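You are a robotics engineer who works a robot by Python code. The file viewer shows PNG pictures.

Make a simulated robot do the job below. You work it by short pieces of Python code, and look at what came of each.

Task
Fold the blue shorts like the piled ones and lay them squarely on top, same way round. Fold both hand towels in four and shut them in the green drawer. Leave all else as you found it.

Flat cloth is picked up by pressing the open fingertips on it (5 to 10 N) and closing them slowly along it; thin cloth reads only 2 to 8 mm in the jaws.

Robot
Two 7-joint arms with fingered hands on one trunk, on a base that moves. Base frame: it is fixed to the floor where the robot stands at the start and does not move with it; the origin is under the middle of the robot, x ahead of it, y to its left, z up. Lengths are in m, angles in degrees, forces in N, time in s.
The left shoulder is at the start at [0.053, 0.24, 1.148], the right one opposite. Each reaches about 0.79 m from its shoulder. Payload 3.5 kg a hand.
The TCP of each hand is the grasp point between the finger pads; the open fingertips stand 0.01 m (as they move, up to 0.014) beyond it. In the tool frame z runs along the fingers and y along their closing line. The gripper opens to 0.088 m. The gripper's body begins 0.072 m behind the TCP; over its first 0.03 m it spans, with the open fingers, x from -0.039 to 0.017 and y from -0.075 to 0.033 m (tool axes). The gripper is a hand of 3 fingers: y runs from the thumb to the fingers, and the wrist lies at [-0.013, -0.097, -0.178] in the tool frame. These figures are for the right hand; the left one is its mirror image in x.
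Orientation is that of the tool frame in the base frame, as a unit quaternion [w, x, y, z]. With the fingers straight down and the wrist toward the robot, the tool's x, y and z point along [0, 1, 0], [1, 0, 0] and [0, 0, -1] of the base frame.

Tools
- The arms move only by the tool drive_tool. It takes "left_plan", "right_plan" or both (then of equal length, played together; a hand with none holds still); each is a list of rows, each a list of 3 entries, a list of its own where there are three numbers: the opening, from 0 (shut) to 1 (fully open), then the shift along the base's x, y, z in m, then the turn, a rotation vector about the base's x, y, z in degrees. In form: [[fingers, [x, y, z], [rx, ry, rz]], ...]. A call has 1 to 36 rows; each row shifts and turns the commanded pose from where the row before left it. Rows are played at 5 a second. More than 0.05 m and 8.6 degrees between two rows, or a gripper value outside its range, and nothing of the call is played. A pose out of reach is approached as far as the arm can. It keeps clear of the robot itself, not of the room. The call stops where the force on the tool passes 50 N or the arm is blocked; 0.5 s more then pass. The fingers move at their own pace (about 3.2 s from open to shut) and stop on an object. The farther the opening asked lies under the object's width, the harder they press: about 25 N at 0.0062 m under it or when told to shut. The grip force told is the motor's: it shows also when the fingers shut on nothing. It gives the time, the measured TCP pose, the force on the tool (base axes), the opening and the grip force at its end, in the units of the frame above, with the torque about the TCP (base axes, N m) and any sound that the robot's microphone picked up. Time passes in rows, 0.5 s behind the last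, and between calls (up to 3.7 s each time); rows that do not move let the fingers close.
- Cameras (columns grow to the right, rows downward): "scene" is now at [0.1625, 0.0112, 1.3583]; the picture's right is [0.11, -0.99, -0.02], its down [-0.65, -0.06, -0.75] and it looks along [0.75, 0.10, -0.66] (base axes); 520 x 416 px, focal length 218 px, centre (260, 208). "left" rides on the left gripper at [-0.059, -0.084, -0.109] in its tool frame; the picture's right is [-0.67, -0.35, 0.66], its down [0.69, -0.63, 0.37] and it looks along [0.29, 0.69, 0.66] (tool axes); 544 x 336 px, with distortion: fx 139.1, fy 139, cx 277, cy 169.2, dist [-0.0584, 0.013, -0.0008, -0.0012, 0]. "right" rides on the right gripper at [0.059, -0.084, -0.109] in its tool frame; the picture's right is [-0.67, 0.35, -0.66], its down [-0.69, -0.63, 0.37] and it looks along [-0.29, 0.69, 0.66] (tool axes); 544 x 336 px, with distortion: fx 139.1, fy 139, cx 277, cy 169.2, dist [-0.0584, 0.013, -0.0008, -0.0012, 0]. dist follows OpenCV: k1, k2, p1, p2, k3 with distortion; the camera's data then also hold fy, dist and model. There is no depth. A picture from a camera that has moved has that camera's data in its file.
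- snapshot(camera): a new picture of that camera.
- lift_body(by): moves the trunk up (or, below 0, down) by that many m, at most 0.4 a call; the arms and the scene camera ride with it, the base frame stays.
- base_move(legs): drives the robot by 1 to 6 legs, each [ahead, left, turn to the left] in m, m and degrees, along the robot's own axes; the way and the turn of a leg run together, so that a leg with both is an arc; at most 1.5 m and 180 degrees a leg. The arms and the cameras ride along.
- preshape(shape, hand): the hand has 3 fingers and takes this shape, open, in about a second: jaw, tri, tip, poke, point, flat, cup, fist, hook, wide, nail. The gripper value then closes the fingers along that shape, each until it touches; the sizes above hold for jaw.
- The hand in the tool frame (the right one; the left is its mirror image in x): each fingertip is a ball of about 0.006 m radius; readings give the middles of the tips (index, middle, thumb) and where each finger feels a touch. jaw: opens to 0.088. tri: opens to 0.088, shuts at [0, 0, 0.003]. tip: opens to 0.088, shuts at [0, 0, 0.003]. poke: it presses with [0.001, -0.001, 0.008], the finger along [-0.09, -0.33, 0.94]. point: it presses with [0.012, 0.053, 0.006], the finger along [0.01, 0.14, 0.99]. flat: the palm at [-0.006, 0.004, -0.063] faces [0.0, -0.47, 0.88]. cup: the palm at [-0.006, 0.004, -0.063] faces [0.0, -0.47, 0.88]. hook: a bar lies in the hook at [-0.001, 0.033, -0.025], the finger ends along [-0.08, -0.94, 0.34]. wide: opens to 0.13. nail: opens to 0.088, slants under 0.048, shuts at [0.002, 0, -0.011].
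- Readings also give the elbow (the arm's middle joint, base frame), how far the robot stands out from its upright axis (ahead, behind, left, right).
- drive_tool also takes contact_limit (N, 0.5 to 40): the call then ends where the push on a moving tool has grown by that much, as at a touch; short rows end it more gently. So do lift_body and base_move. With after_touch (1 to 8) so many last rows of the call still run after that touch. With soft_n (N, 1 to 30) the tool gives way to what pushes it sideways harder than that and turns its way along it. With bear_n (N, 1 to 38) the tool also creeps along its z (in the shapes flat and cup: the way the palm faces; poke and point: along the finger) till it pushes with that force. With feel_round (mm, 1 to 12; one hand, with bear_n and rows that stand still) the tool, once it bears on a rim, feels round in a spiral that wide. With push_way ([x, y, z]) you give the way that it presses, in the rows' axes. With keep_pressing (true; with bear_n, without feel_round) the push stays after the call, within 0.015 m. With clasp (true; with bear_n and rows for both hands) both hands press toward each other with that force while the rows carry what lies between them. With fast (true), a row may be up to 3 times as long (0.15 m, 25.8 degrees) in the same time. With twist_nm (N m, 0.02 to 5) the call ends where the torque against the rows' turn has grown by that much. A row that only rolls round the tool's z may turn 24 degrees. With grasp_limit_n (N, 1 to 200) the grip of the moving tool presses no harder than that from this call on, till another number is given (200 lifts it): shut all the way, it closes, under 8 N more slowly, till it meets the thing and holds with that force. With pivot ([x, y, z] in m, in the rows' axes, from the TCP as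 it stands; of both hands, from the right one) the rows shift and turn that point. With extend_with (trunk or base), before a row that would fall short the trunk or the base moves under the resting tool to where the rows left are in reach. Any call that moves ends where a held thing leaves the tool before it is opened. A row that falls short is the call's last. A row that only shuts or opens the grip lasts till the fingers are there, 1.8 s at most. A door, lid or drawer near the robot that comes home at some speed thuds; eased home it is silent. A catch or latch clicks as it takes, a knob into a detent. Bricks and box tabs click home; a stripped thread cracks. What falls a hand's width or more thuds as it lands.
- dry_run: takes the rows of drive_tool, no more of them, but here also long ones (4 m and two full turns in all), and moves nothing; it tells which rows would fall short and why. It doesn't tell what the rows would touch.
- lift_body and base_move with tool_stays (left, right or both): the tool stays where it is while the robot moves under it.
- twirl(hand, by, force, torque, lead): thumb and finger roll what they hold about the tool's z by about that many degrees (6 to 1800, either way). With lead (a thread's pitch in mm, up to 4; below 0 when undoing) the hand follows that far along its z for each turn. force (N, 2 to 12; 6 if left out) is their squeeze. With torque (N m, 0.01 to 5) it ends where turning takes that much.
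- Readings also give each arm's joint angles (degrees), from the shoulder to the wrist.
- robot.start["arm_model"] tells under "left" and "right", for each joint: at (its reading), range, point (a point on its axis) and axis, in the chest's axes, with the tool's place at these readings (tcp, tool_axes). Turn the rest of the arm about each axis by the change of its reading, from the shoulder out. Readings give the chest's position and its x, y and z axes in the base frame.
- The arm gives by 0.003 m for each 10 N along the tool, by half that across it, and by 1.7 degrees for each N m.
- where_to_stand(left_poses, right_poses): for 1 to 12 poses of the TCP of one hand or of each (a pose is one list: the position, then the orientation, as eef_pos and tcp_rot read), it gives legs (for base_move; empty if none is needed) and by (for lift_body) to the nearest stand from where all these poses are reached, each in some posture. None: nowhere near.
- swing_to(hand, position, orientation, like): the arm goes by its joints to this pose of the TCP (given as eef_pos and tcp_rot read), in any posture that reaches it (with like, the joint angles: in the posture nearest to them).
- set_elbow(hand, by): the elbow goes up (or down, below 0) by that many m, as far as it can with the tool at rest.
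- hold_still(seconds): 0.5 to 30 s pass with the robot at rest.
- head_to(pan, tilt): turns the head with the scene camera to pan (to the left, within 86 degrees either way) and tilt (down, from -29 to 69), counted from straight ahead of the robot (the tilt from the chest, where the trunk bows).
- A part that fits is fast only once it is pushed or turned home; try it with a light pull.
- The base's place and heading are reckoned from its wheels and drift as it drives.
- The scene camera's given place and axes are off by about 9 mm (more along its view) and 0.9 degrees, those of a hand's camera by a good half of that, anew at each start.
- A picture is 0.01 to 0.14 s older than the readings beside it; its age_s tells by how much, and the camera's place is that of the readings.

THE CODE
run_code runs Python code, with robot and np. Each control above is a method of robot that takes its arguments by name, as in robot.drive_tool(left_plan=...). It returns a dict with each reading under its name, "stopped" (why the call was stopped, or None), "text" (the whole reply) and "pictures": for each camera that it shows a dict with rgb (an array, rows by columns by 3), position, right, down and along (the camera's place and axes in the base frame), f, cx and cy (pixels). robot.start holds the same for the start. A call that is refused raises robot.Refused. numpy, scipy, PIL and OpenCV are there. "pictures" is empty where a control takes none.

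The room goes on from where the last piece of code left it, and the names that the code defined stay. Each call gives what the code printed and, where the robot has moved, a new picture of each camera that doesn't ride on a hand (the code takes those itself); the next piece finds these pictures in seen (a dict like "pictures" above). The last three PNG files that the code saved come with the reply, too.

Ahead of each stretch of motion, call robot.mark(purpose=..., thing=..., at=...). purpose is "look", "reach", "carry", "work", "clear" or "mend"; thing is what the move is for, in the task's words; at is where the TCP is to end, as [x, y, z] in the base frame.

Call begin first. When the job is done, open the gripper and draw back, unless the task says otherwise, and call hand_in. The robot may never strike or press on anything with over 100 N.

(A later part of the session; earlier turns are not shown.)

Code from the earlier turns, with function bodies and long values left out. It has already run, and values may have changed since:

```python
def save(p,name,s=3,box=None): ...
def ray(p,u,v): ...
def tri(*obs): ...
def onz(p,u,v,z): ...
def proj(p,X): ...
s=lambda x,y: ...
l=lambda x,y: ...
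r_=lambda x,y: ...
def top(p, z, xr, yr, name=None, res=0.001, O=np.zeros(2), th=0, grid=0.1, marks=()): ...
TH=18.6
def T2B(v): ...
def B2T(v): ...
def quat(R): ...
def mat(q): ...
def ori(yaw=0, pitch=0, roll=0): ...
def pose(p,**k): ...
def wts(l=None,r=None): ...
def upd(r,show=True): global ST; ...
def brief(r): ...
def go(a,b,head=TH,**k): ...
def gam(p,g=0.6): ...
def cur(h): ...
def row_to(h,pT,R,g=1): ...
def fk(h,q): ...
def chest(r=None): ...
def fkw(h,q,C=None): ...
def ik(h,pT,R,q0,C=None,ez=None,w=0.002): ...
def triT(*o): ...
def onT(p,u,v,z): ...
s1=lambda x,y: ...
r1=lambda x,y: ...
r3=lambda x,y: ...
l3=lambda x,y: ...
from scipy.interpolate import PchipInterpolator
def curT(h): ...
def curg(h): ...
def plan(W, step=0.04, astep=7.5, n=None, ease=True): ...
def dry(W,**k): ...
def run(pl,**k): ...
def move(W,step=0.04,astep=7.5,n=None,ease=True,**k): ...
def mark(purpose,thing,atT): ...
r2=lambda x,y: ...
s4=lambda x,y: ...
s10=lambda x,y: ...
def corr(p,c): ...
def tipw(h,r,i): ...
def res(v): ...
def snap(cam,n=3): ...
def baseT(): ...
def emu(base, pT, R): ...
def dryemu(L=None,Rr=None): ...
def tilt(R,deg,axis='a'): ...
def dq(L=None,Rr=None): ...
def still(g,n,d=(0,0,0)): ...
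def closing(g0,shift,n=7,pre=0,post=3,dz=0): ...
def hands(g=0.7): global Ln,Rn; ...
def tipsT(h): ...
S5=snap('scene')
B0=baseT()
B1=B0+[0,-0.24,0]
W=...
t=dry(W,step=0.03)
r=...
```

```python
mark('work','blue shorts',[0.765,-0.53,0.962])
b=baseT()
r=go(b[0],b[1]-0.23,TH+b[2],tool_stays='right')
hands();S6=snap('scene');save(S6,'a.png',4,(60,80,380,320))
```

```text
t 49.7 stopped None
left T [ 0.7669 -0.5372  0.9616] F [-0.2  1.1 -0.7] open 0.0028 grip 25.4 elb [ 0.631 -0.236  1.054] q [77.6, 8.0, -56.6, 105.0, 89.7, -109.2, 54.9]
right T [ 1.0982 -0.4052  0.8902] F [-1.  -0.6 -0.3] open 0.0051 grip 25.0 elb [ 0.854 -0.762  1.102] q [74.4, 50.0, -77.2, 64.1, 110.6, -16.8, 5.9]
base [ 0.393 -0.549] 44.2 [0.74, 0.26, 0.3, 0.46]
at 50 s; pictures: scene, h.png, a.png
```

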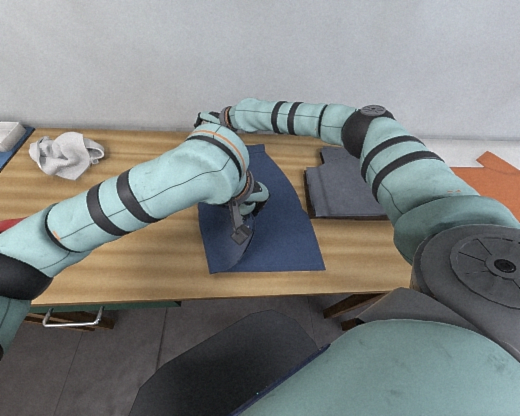

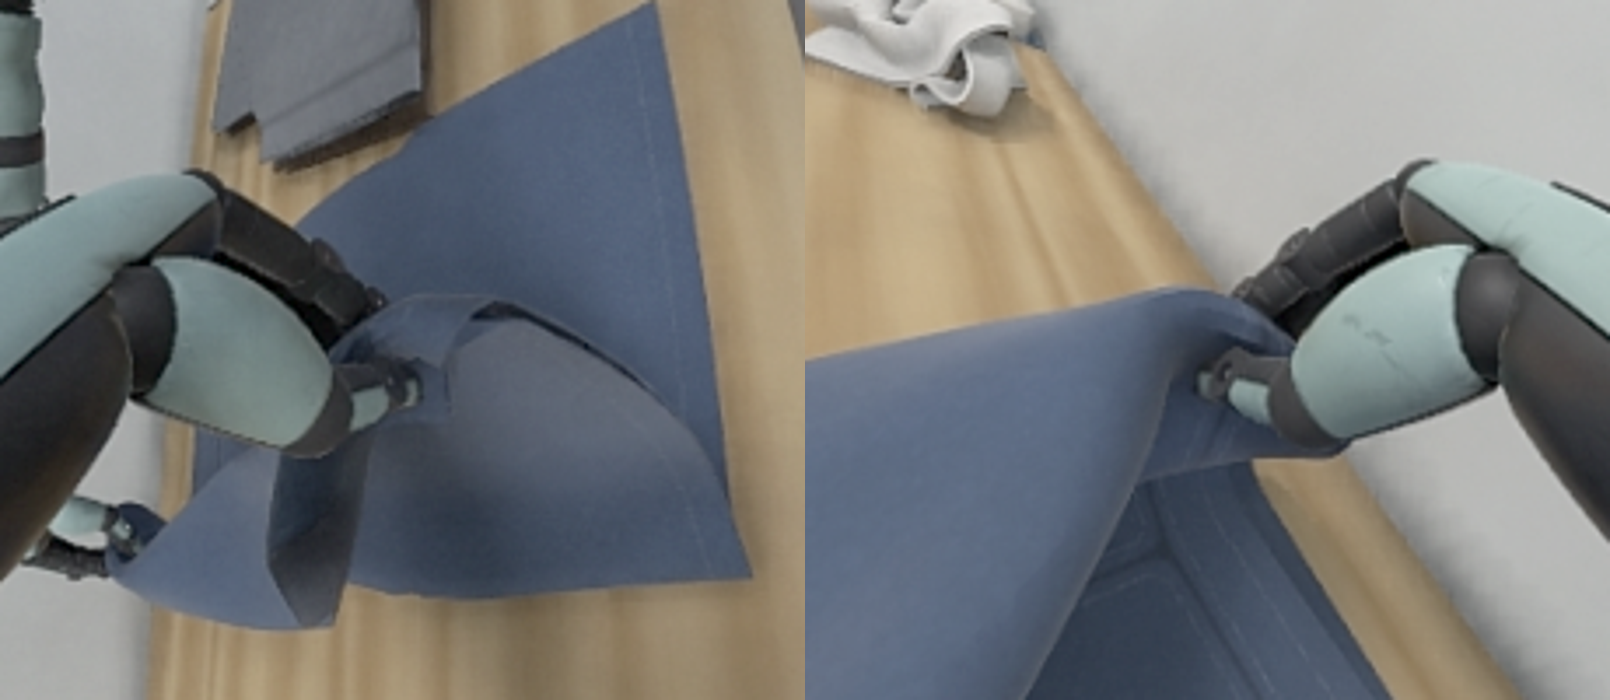

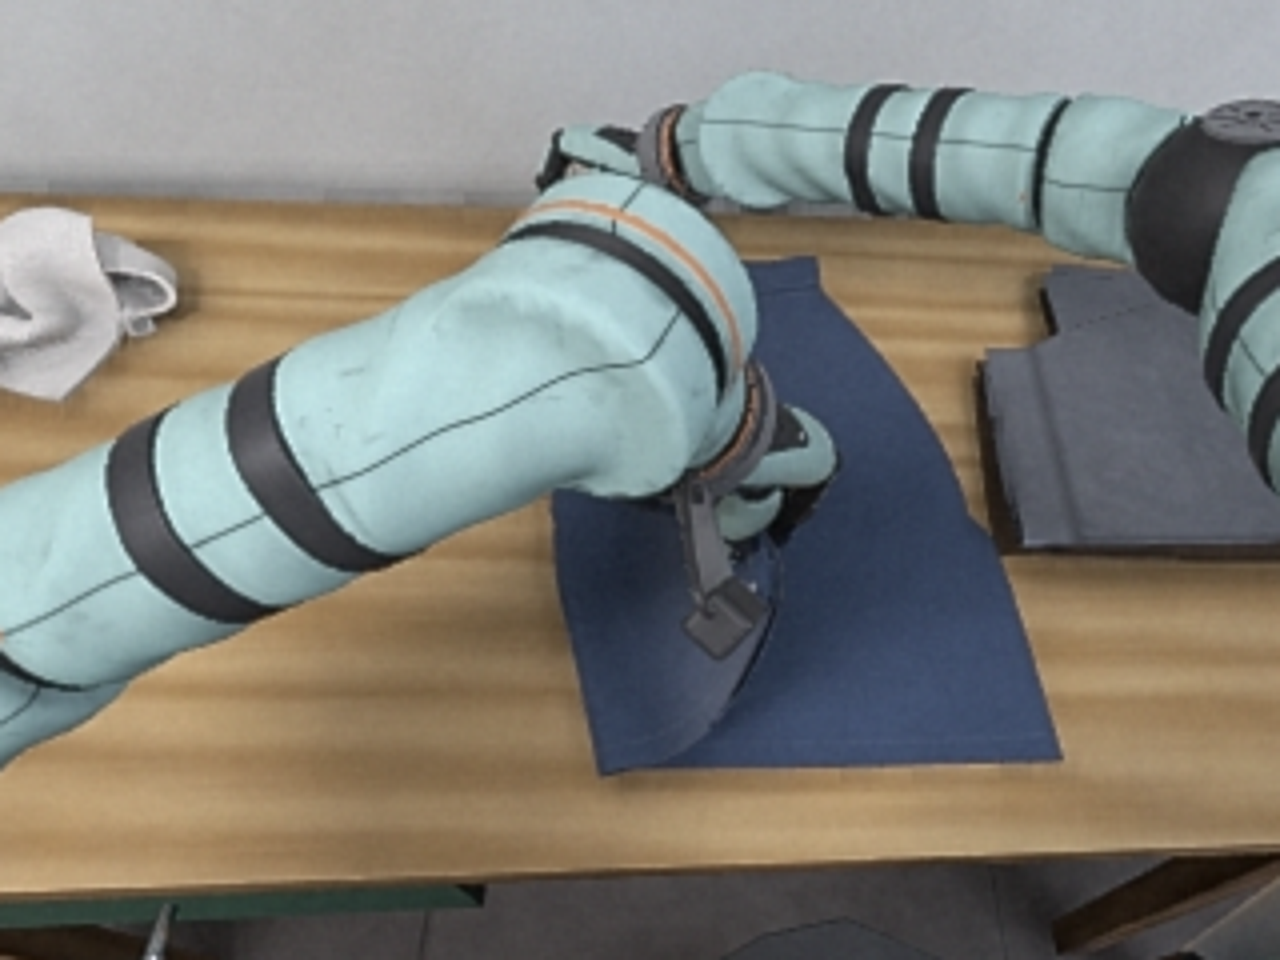

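```python
top(S6,0.803,(0.6,1.25),(-1.05,-0.2),'a.png',th=TH,grid=0.05,res=0.0007,marks=[curT('left'),curT('right')])
top(Ln,0.803,(0.62,1.2),(-0.85,-0.3),'b.png',th=TH,grid=0.05,res=0.0007)
B1=baseT()
for yl in (-52,-75,-95,-115):
  for tl in (15,30,45,60):
    print(yl,tl,dq([(B1,[0.77,-0.61,0.90],tilt(ori((yl-52)/2),(tl+12)/2)),(B1,[0.775,-0.655,0.84],tilt(ori(yl),tl))],[(B1,[1.095,-0.48,0.87],tilt(ori(40),40)),(B1,[1.095,-0.535,0.835],tilt(ori(25),55))]))
```

```text
-52 15 ok
-52 30 l r2 robot's body 0.039
-52 45 l r2 robot's body 0.067
-52 60 l r1, 2 robot's body 0.009
-75 15 ok
-75 30 l r2 robot's body 0.038
-75 45 l r2 robot's body 0.066
-75 60 l r1, 2 robot's body 0.008
-95 15 l r2 robot's body 0.008
-95 30 l r2 robot's body 0.044
-95 45 l r2 robot's body 0.067
-95 60 l r1, 2 robot's body 0.009
-115 15 l r2 robot's body 0.031
-115 30 l r2 robot's body 0.053
-115 45 l r2 robot's body 0.072
-115 60 l r1, 2 robot's body 0.012
at 50 s; pictures: scene, a.png, b.png
```

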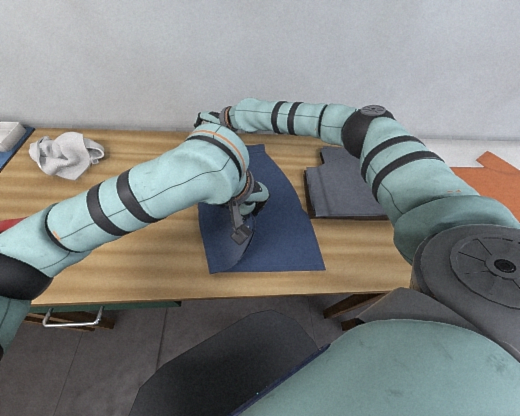

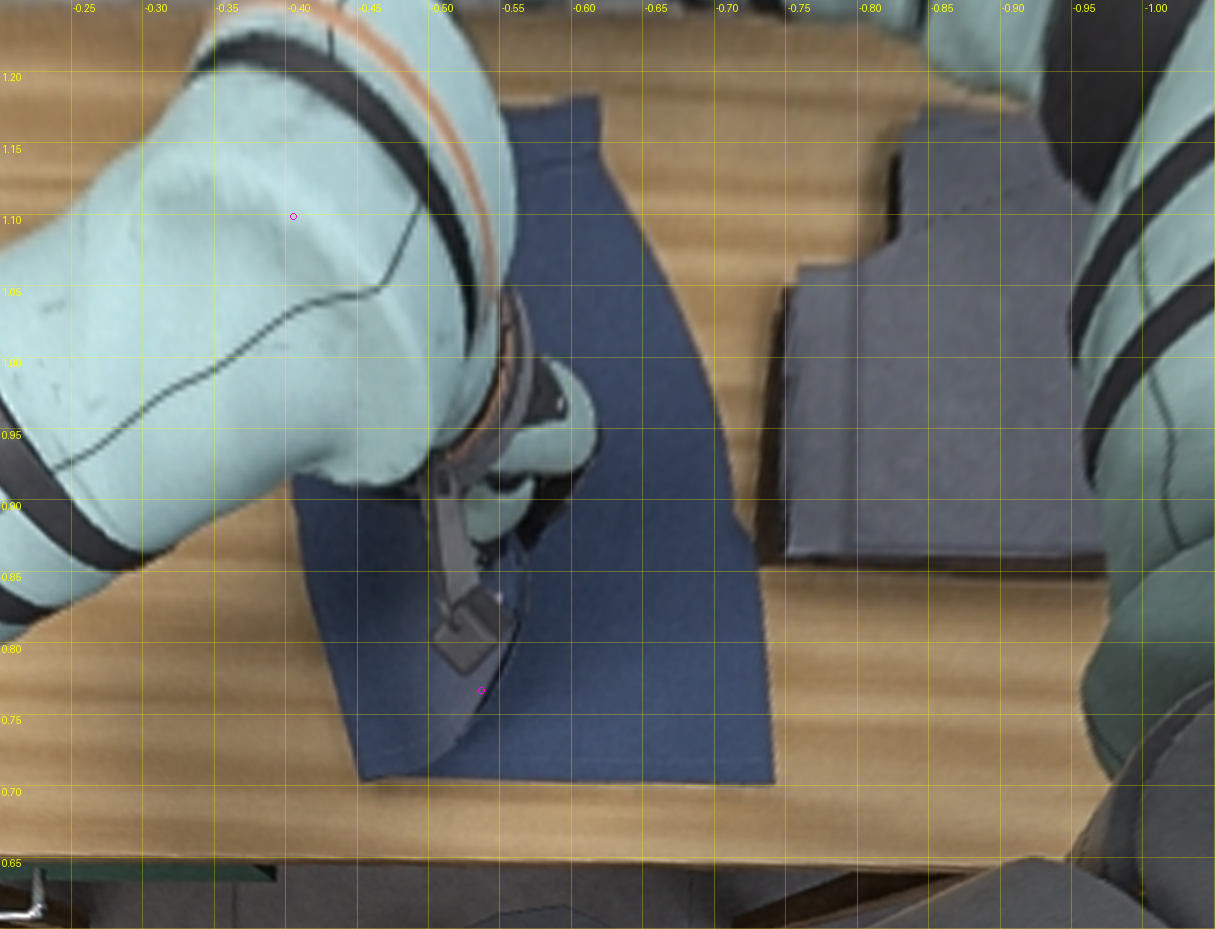

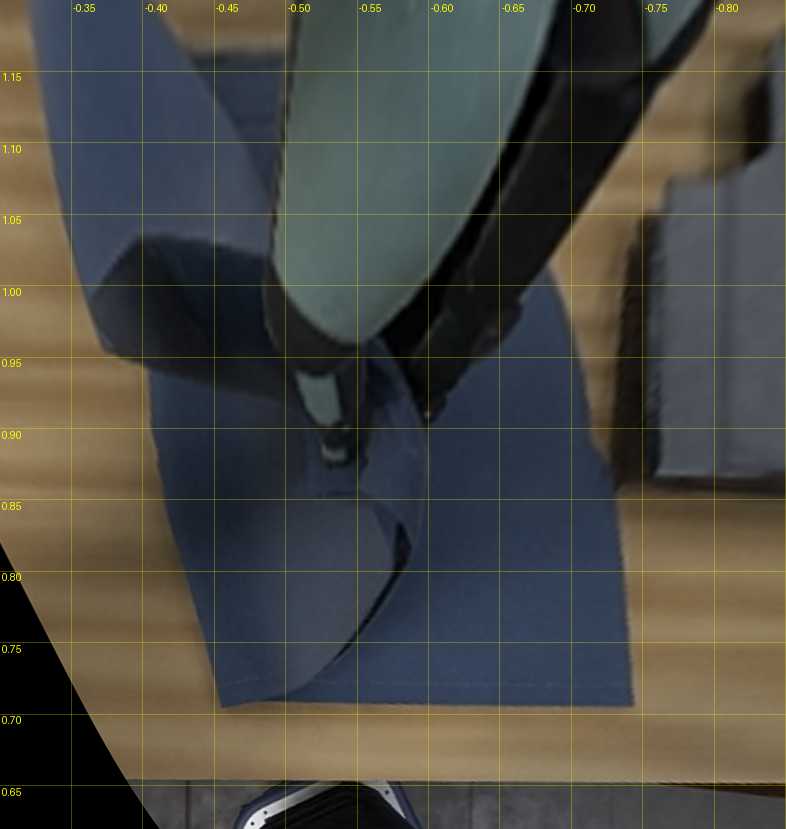

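```python
W={'left':[([0.772,-0.61,0.905],tilt(ori(-55),17)),([0.777,-0.655,0.835],tilt(ori(-58),18))],
   'right':[([1.096,-0.485,0.875],tilt(ori(36),40)),([1.095,-0.535,0.838],tilt(ori(25),48))]}
t=dry(W,step=0.03)
if t.startswith('every'):
    mark('work','blue shorts',[1.095,-0.535,0.838])
    r=move(W,step=0.03)
    hands();S6=snap('scene');save(S6,'a.png',4,(100,80,420,320));save(Rn,'b.png',3)
```

```text
7 rows: every row is in reach
t 51.6 stopped None
left T [ 0.7768 -0.6548  0.8348] F [ 0.1  1.  -0.2] open 0.0028 grip 25.0 elb [ 0.643 -0.354  1.074] q [87.9, -12.7, -81.4, 72.2, 79.4, -77.9, 42.8]
right T [ 1.0939 -0.5347  0.8385] F [-0.7  1.3  0.5] open 0.0048 grip 24.8 elb [ 0.785 -0.863  1.003] q [38.9, 54.1, -39.7, 70.9, 129.8, -16.3, -15.6]
   left joints allow a turn about the tool's z of : [10.0, 0.0]
   right joints allow a turn about the tool's z of : [10.0, -50.0]
at 52 s; pictures: scene, h.png, a.png, b.png
```

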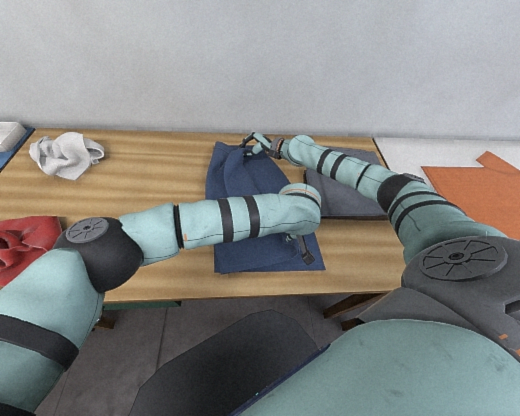

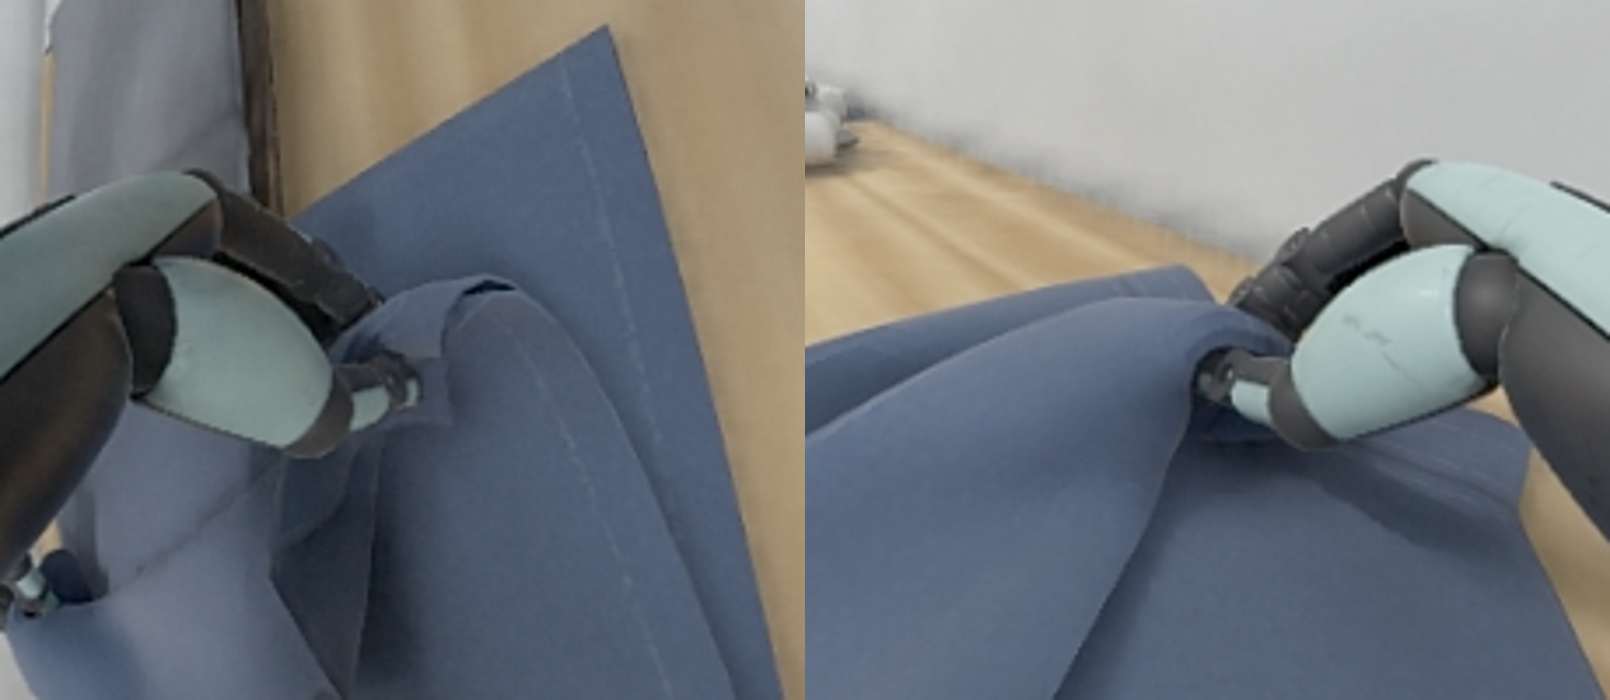

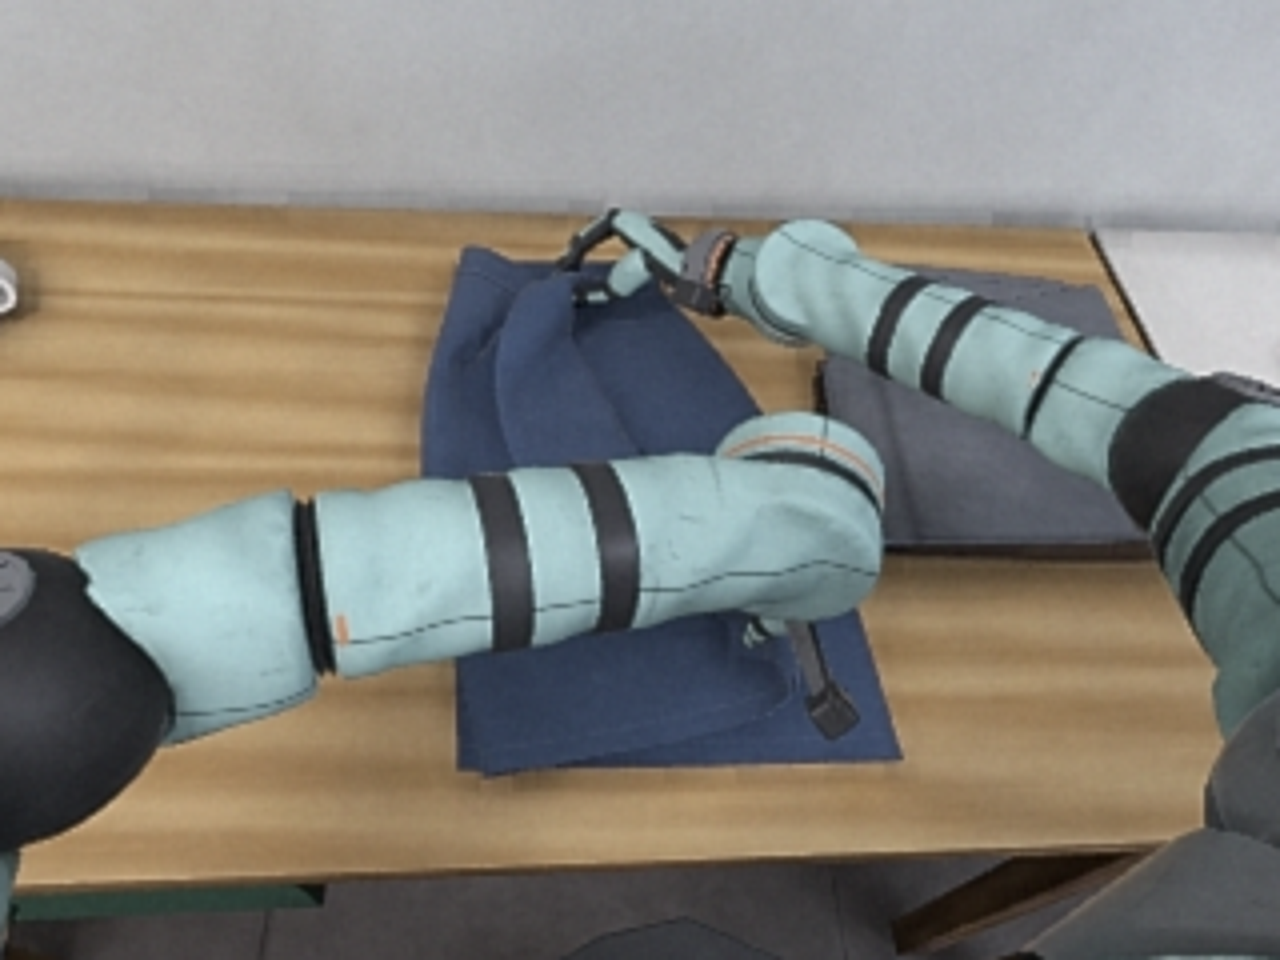

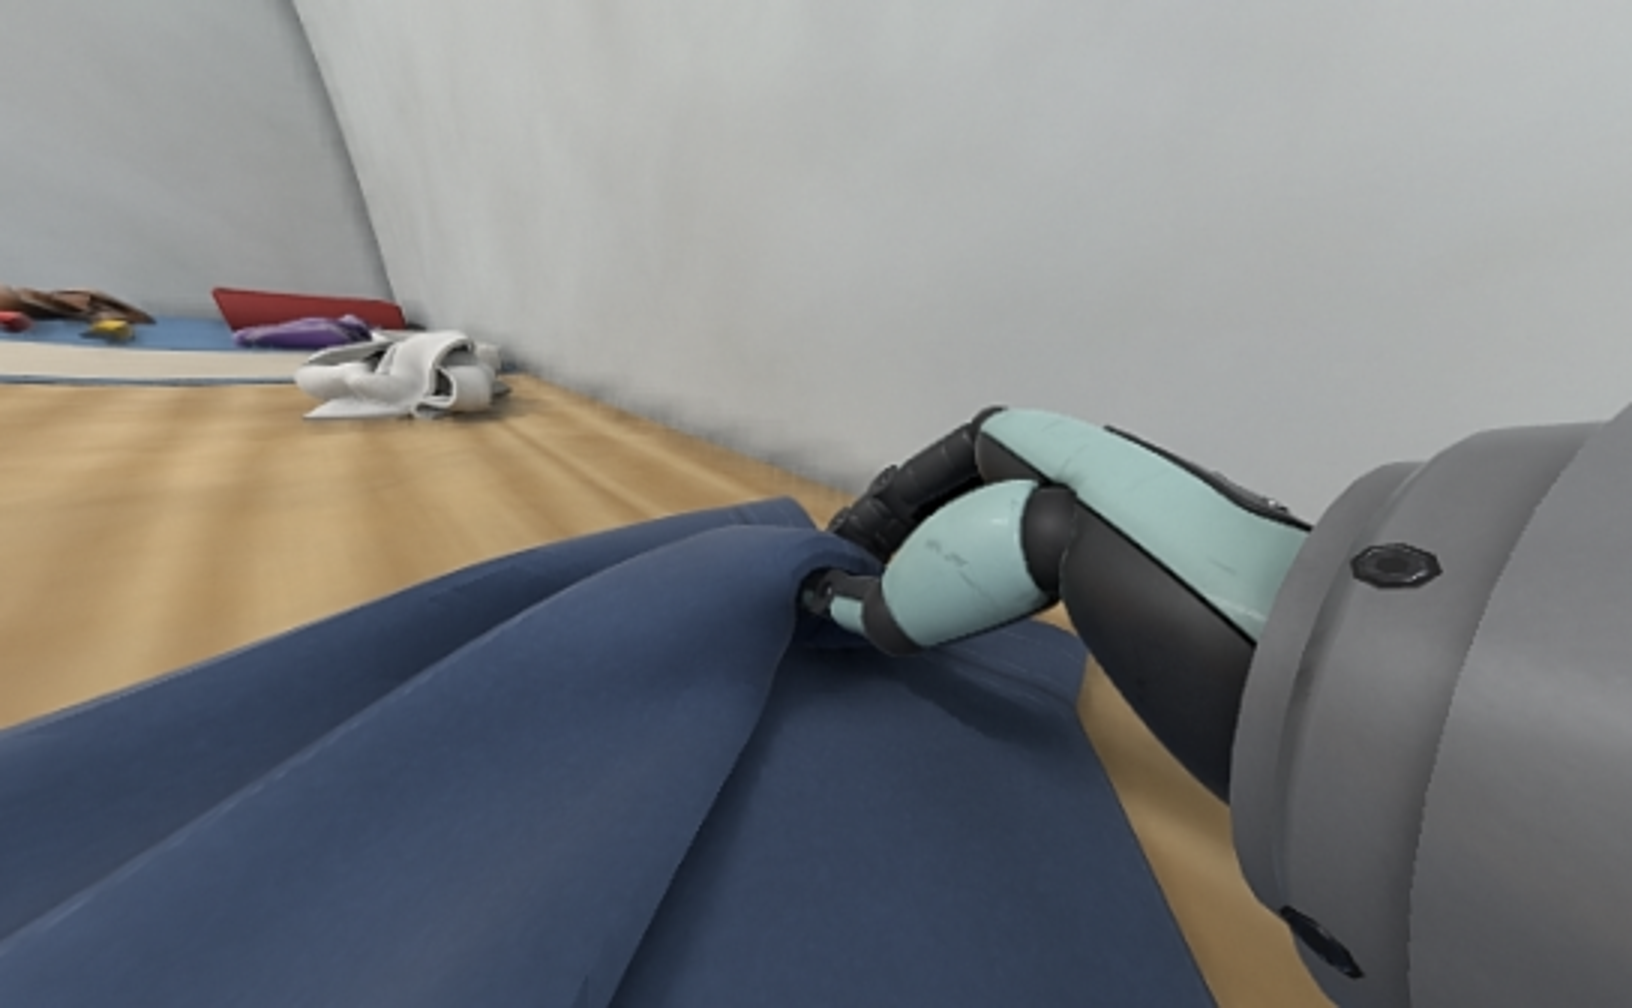

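```python
W={'left':[([0.772,-0.662,0.826],tilt(ori(-58),12),0.25),([0.745,-0.715,0.824],tilt(ori(-55),-8),0.55),([0.74,-0.725,0.89],tilt(ori(-55),-15),0.7)],
   'right':[([1.098,-0.545,0.836],tilt(ori(25),42),0.25),([1.105,-0.625,0.836],tilt(ori(25),28),0.55),([1.07,-0.68,0.90],tilt(ori(20),10),0.7)]}
t=dry(W,step=0.014,astep=3)
if t.startswith('every'):
    mark('clear','blue shorts',[1.07,-0.68,0.90])
    r=move(W,step=0.014,astep=3)
    hands();S6=snap('scene');save(S6,'a.png',4,(100,80,420,320));save(Rn,'b.png',3)
```

```text
18 rows: every row is in reach
t 55.6 stopped None
left T [ 0.7402 -0.7255  0.89  ] F [-0.6  0.2 -0.9] open 0.0614 grip 0.1 elb [ 0.652 -0.316  1.096] q [91.8, -4.4, -86.1, 89.6, 57.5, -43.6, 64.7]
right T [ 1.07   -0.6806  0.9001] F [ 1.1  0.2 -0.9] open 0.0614 grip 0.0 elb [ 0.79  -0.92   1.209] q [84.4, 89.0, -100.8, 97.4, 76.1, -25.7, 60.9]
   left joints allow a turn about the tool's z of : [10.0, -40.0]
   right joints allow a turn about the tool's z of : [130.0, 0.0]
at 56 s; pictures: scene, h.png, a.png, b.png
```

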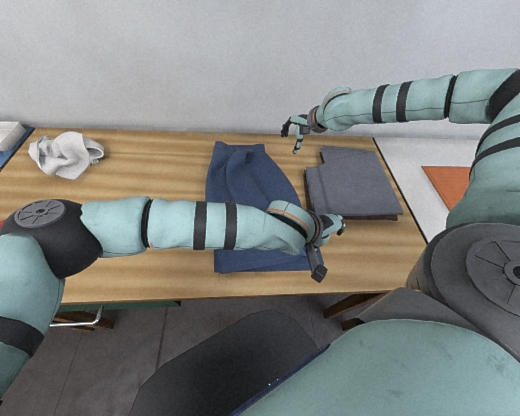

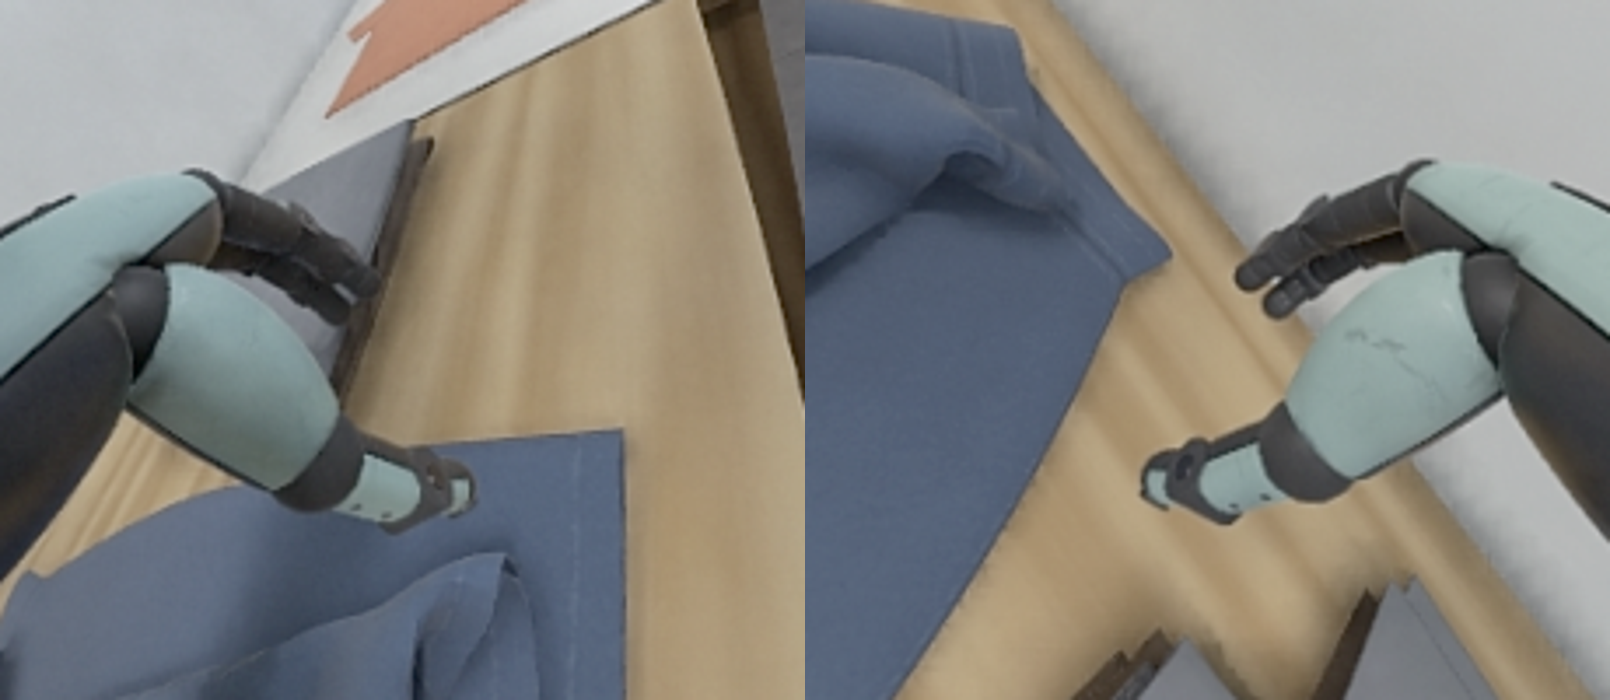

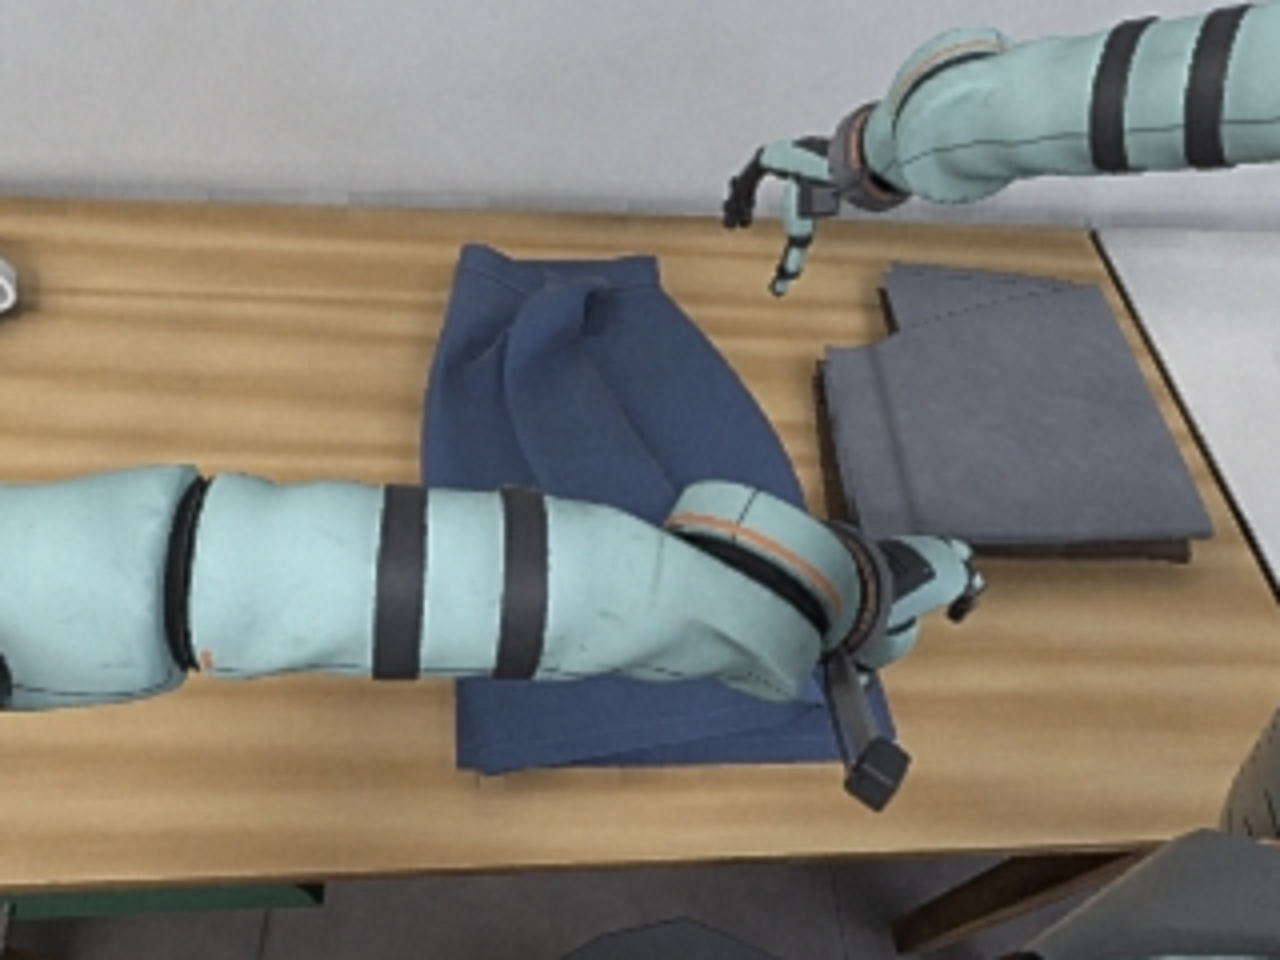

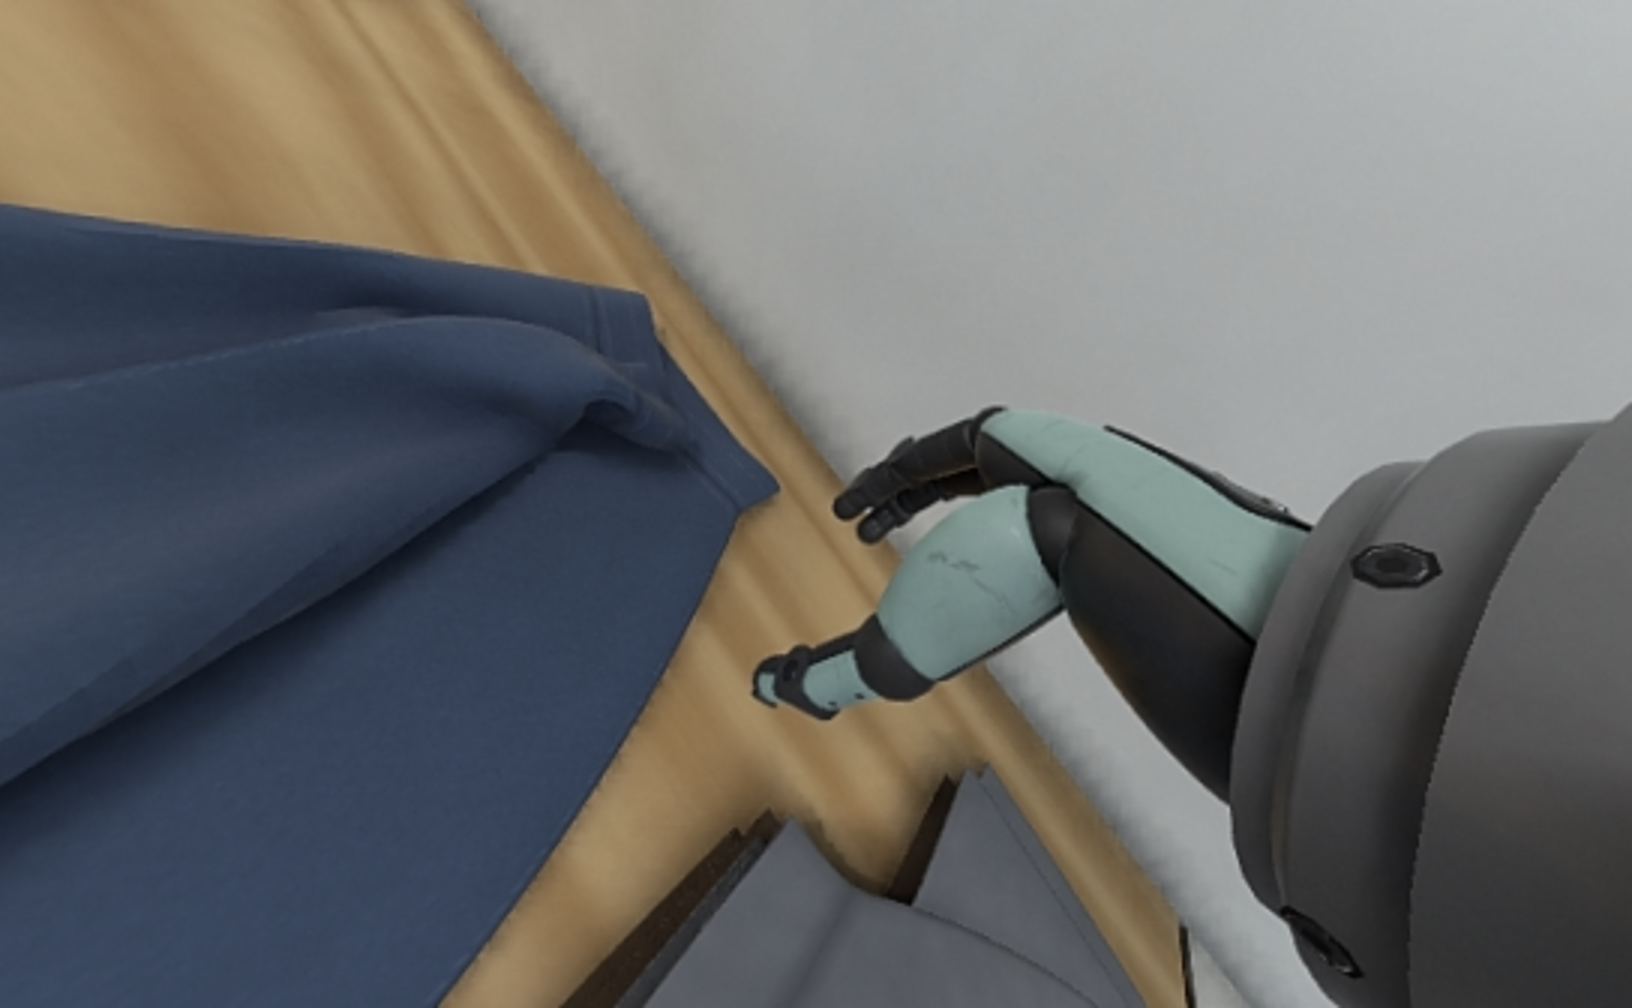

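```python
W={'left':[([0.77,-0.55,0.915],ori(-45),0.5),([0.80,-0.36,0.89],ori(-35),0.3)]}
t=dry(W)
if t.startswith('every'):
    mark('mend','blue shorts',[0.80,-0.36,0.89])
    r=move(W)
    S6=snap('scene',5);Ln=snap('left');save(gam(S6),'a.png',7,(180,125,360,290));save(gam(Ln),'b.png',3)
    top(gam(S6),0.81,(0.65,1.22),(-0.85,-0.3),'c.png',th=TH,grid=0.05,res=0.0006)
```

```text
11 rows: every row is in reach
t 58.3 stopped None
left T [ 0.7998 -0.3596  0.8901] F [ 0.   0.1 -0.7] open 0.026 grip 0.2 elb [ 0.558 -0.08   1.17 ] q [91.3, 47.3, -92.4, 111.4, 72.6, -42.8, 48.9]
right T [ 1.07   -0.6806  0.8998] F [ 0.2  0.7 -0.1] open 0.0614 grip 0.1 elb [ 0.79 -0.92  1.21] q [84.0, 88.8, -101.0, 97.0, 76.1, -25.1, 60.6]
   left joints allow a turn about the tool's z of : [10.0, -90.0]
at 58 s; pictures: scene, a.png, b.png, c.png
```

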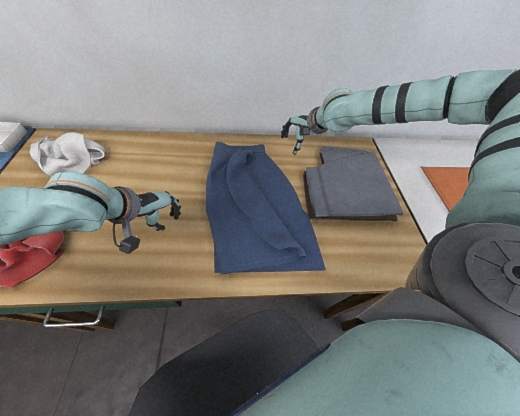

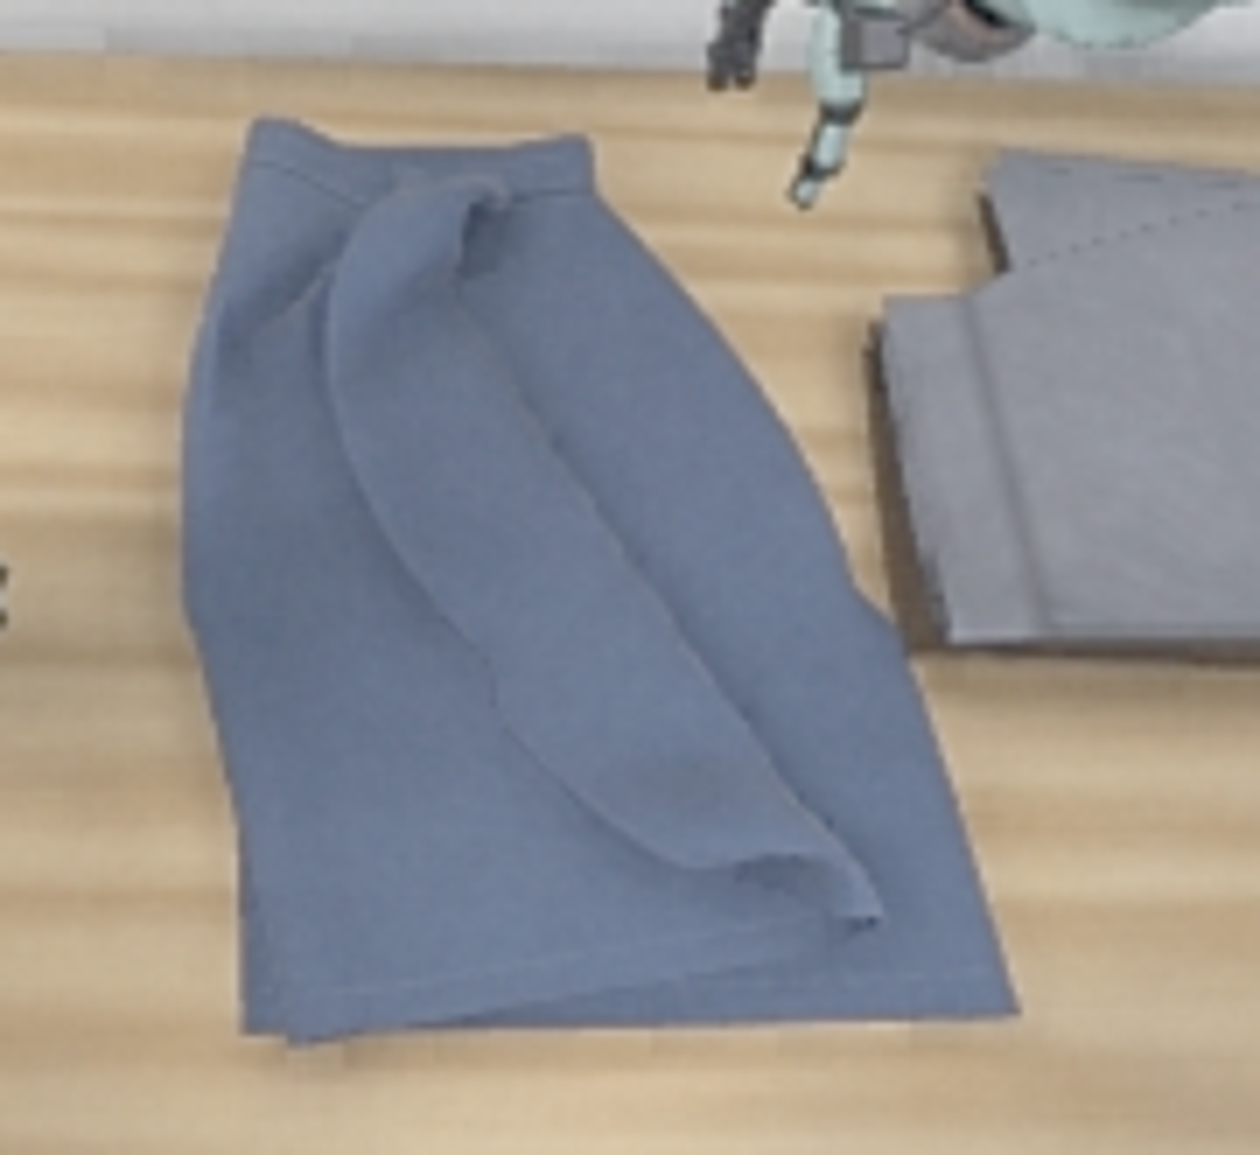

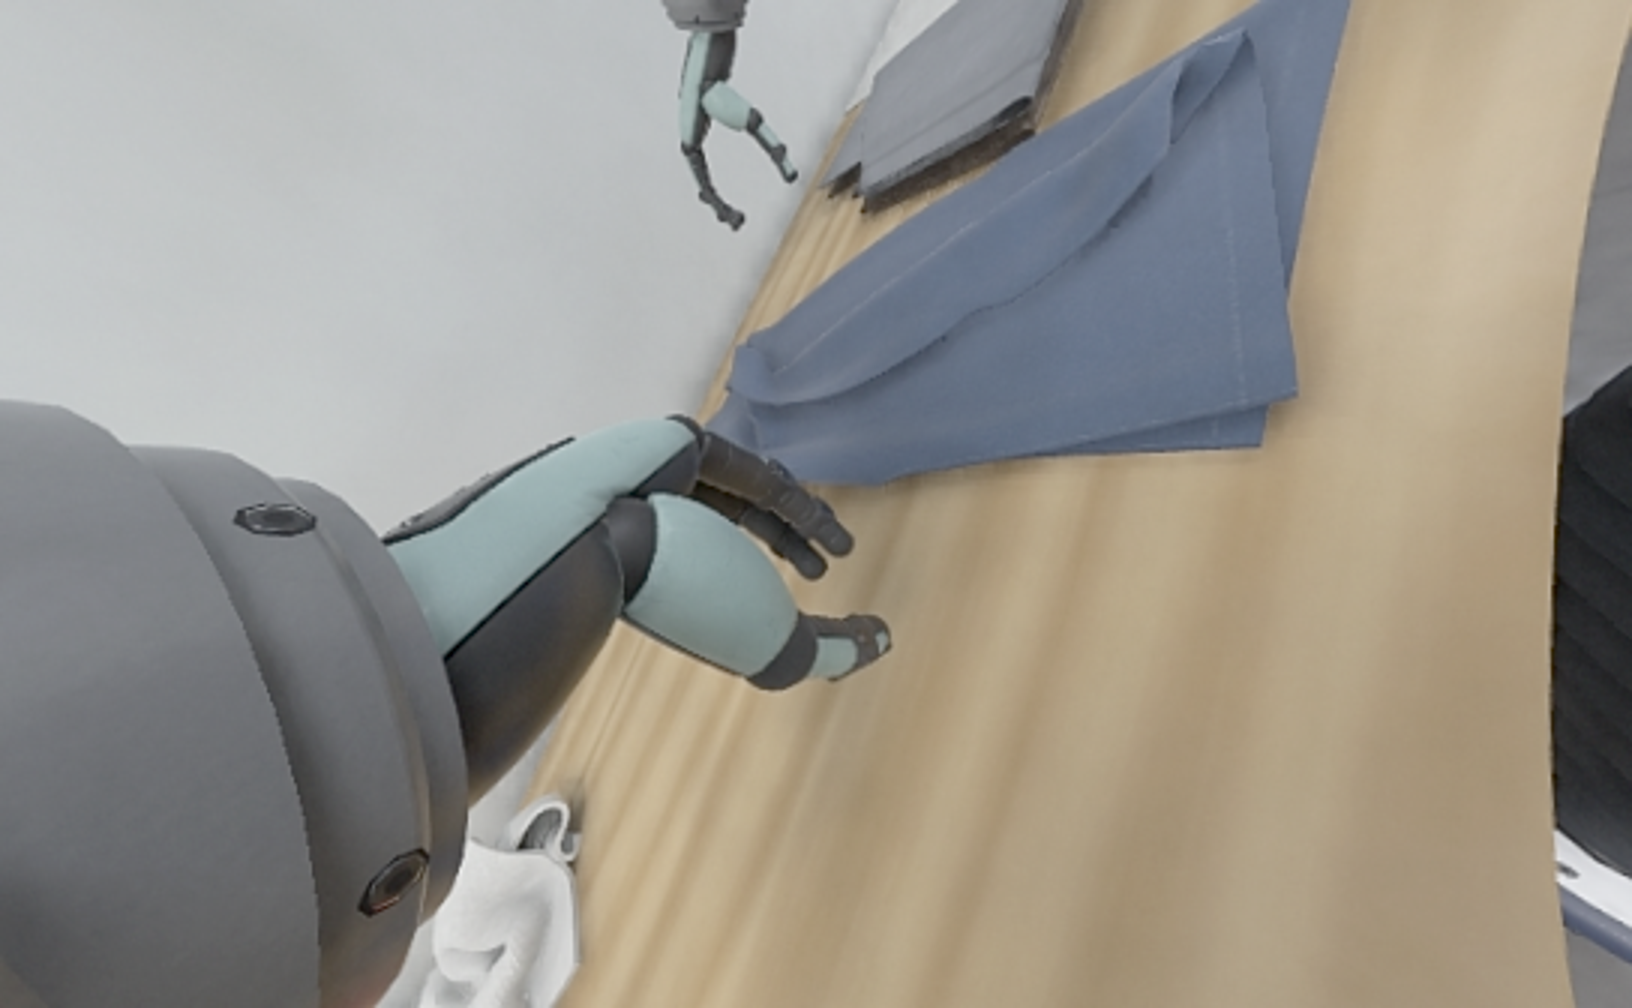

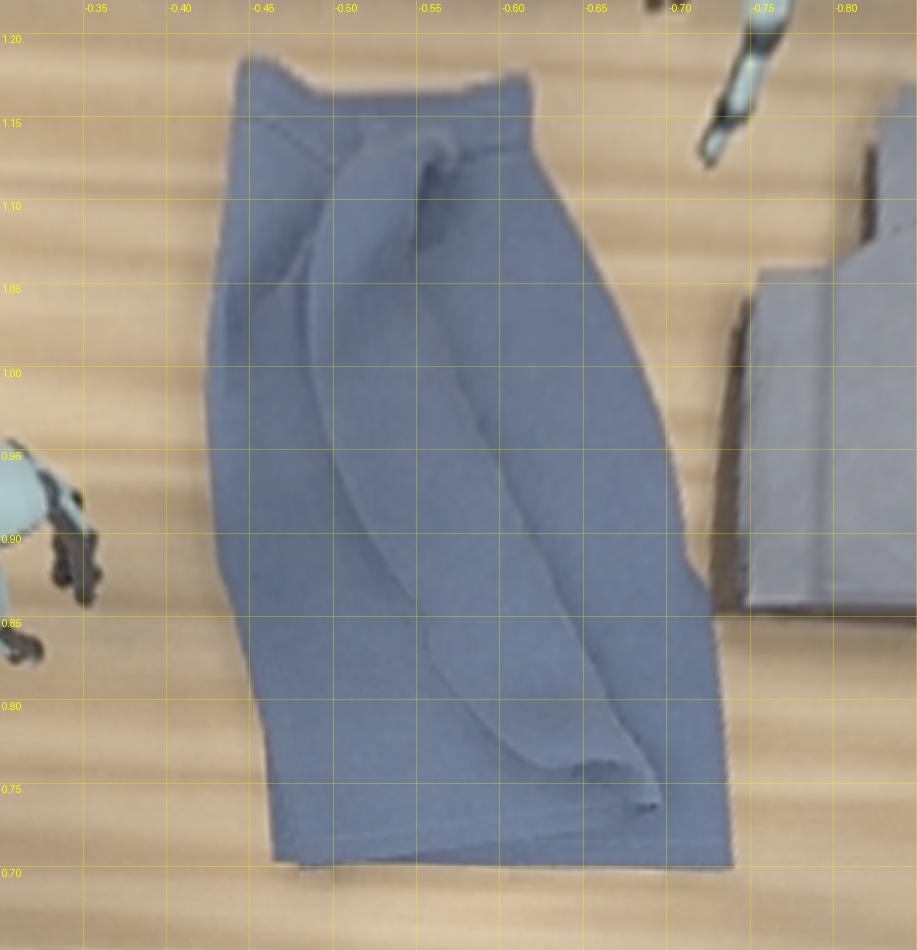

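```python
def curve3d(pA,ptsA,pB,ptsB):
    # points of A matched to polyline B along epipolar lines
    ptsB=np.array(ptsB,float);t=np.arange(len(ptsB));tt=np.linspace(0,t[-1],len(t)*25)
    PB=PchipInterpolator(t,ptsB)(tt);rb=[ray(pB,*q) for q in PB];out=[]
    for u,v in ptsA:
        o,d=ray(pA,u,v);best=None
        for (o2,d2),q in zip(rb,PB):
            n=np.cross(d,d2);e=abs((o2-o)@n)/np.linalg.norm(n)
            if best is None or e<best[0]:best=(e,q)
        out.append(triT((pA,u,v),(pB,*best[1])));print(out[-1])
    return out
A=[(180+x/7-.5,125+y/7-.5) for x,y in [(365,205),(335,270),(328,330),(337,420),(365,495),(415,580),(485,655),(500,715),(560,790),(630,845),(700,868),(760,858),(810,857)]]
Bp=[(x/3-.5,y/3-.5) for x,y in [(728,388),(750,400),(790,405),(850,391),(900,363),(945,338),(975,312),(1010,300),(1060,266),(1110,222),(1150,172),(1168,145),(1172,100),(1182,68)]]
_=curve3d(S6,A,Ln,Bp)
print(triT((S6,180+290/7-.5,125+1047/7-.5),(Ln,1297/3-.5,396/3-.5)),triT((S6,180+244/7-.5,125+1032/7-.5),(Ln,1260/3-.5,447/3-.5)))
save(gam(Ln),'b.png',7,(225,0,445,170))
```

```text
(array([ 1.0874, -0.5036,  0.8386]), [0.0008, 0.0008])
(array([ 1.047 , -0.4896,  0.8366]), [0.0002, 0.0002])
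(array([ 1.0176, -0.4869,  0.8278]), [0.0002, 0.0002])
(array([ 0.9741, -0.4908,  0.8173]), [0.0005, 0.0005])
(array([ 0.9375, -0.5034,  0.81  ]), [0.0001, 0.0001])
(array([ 0.8923, -0.5246,  0.8099]), [0.0002, 0.0002])
(array([ 0.8565, -0.5526,  0.8077]), [0.0, 0.0])
(array([ 0.828 , -0.5575,  0.8083]), [0.0, 0.0])
(array([ 0.7923, -0.579 ,  0.8123]), [0.0001, 0.0001])
(array([ 0.7524, -0.5986,  0.8484]), [0.0, 0.0])
(array([ 0.7596, -0.6292,  0.8144]), [0.0016, 0.0016])
(array([ 0.7714, -0.6577,  0.791 ]), [0.0, 0.0])
(array([ 0.7794, -0.6828,  0.772 ]), [0.0, 0.0])
(array([ 0.7014, -0.4801,  0.8046]), [0.0012, 0.0012]) (array([ 0.7094, -0.4632,  0.7976]), [0.001, 0.001])
at 58 s; pictures: b.png
```

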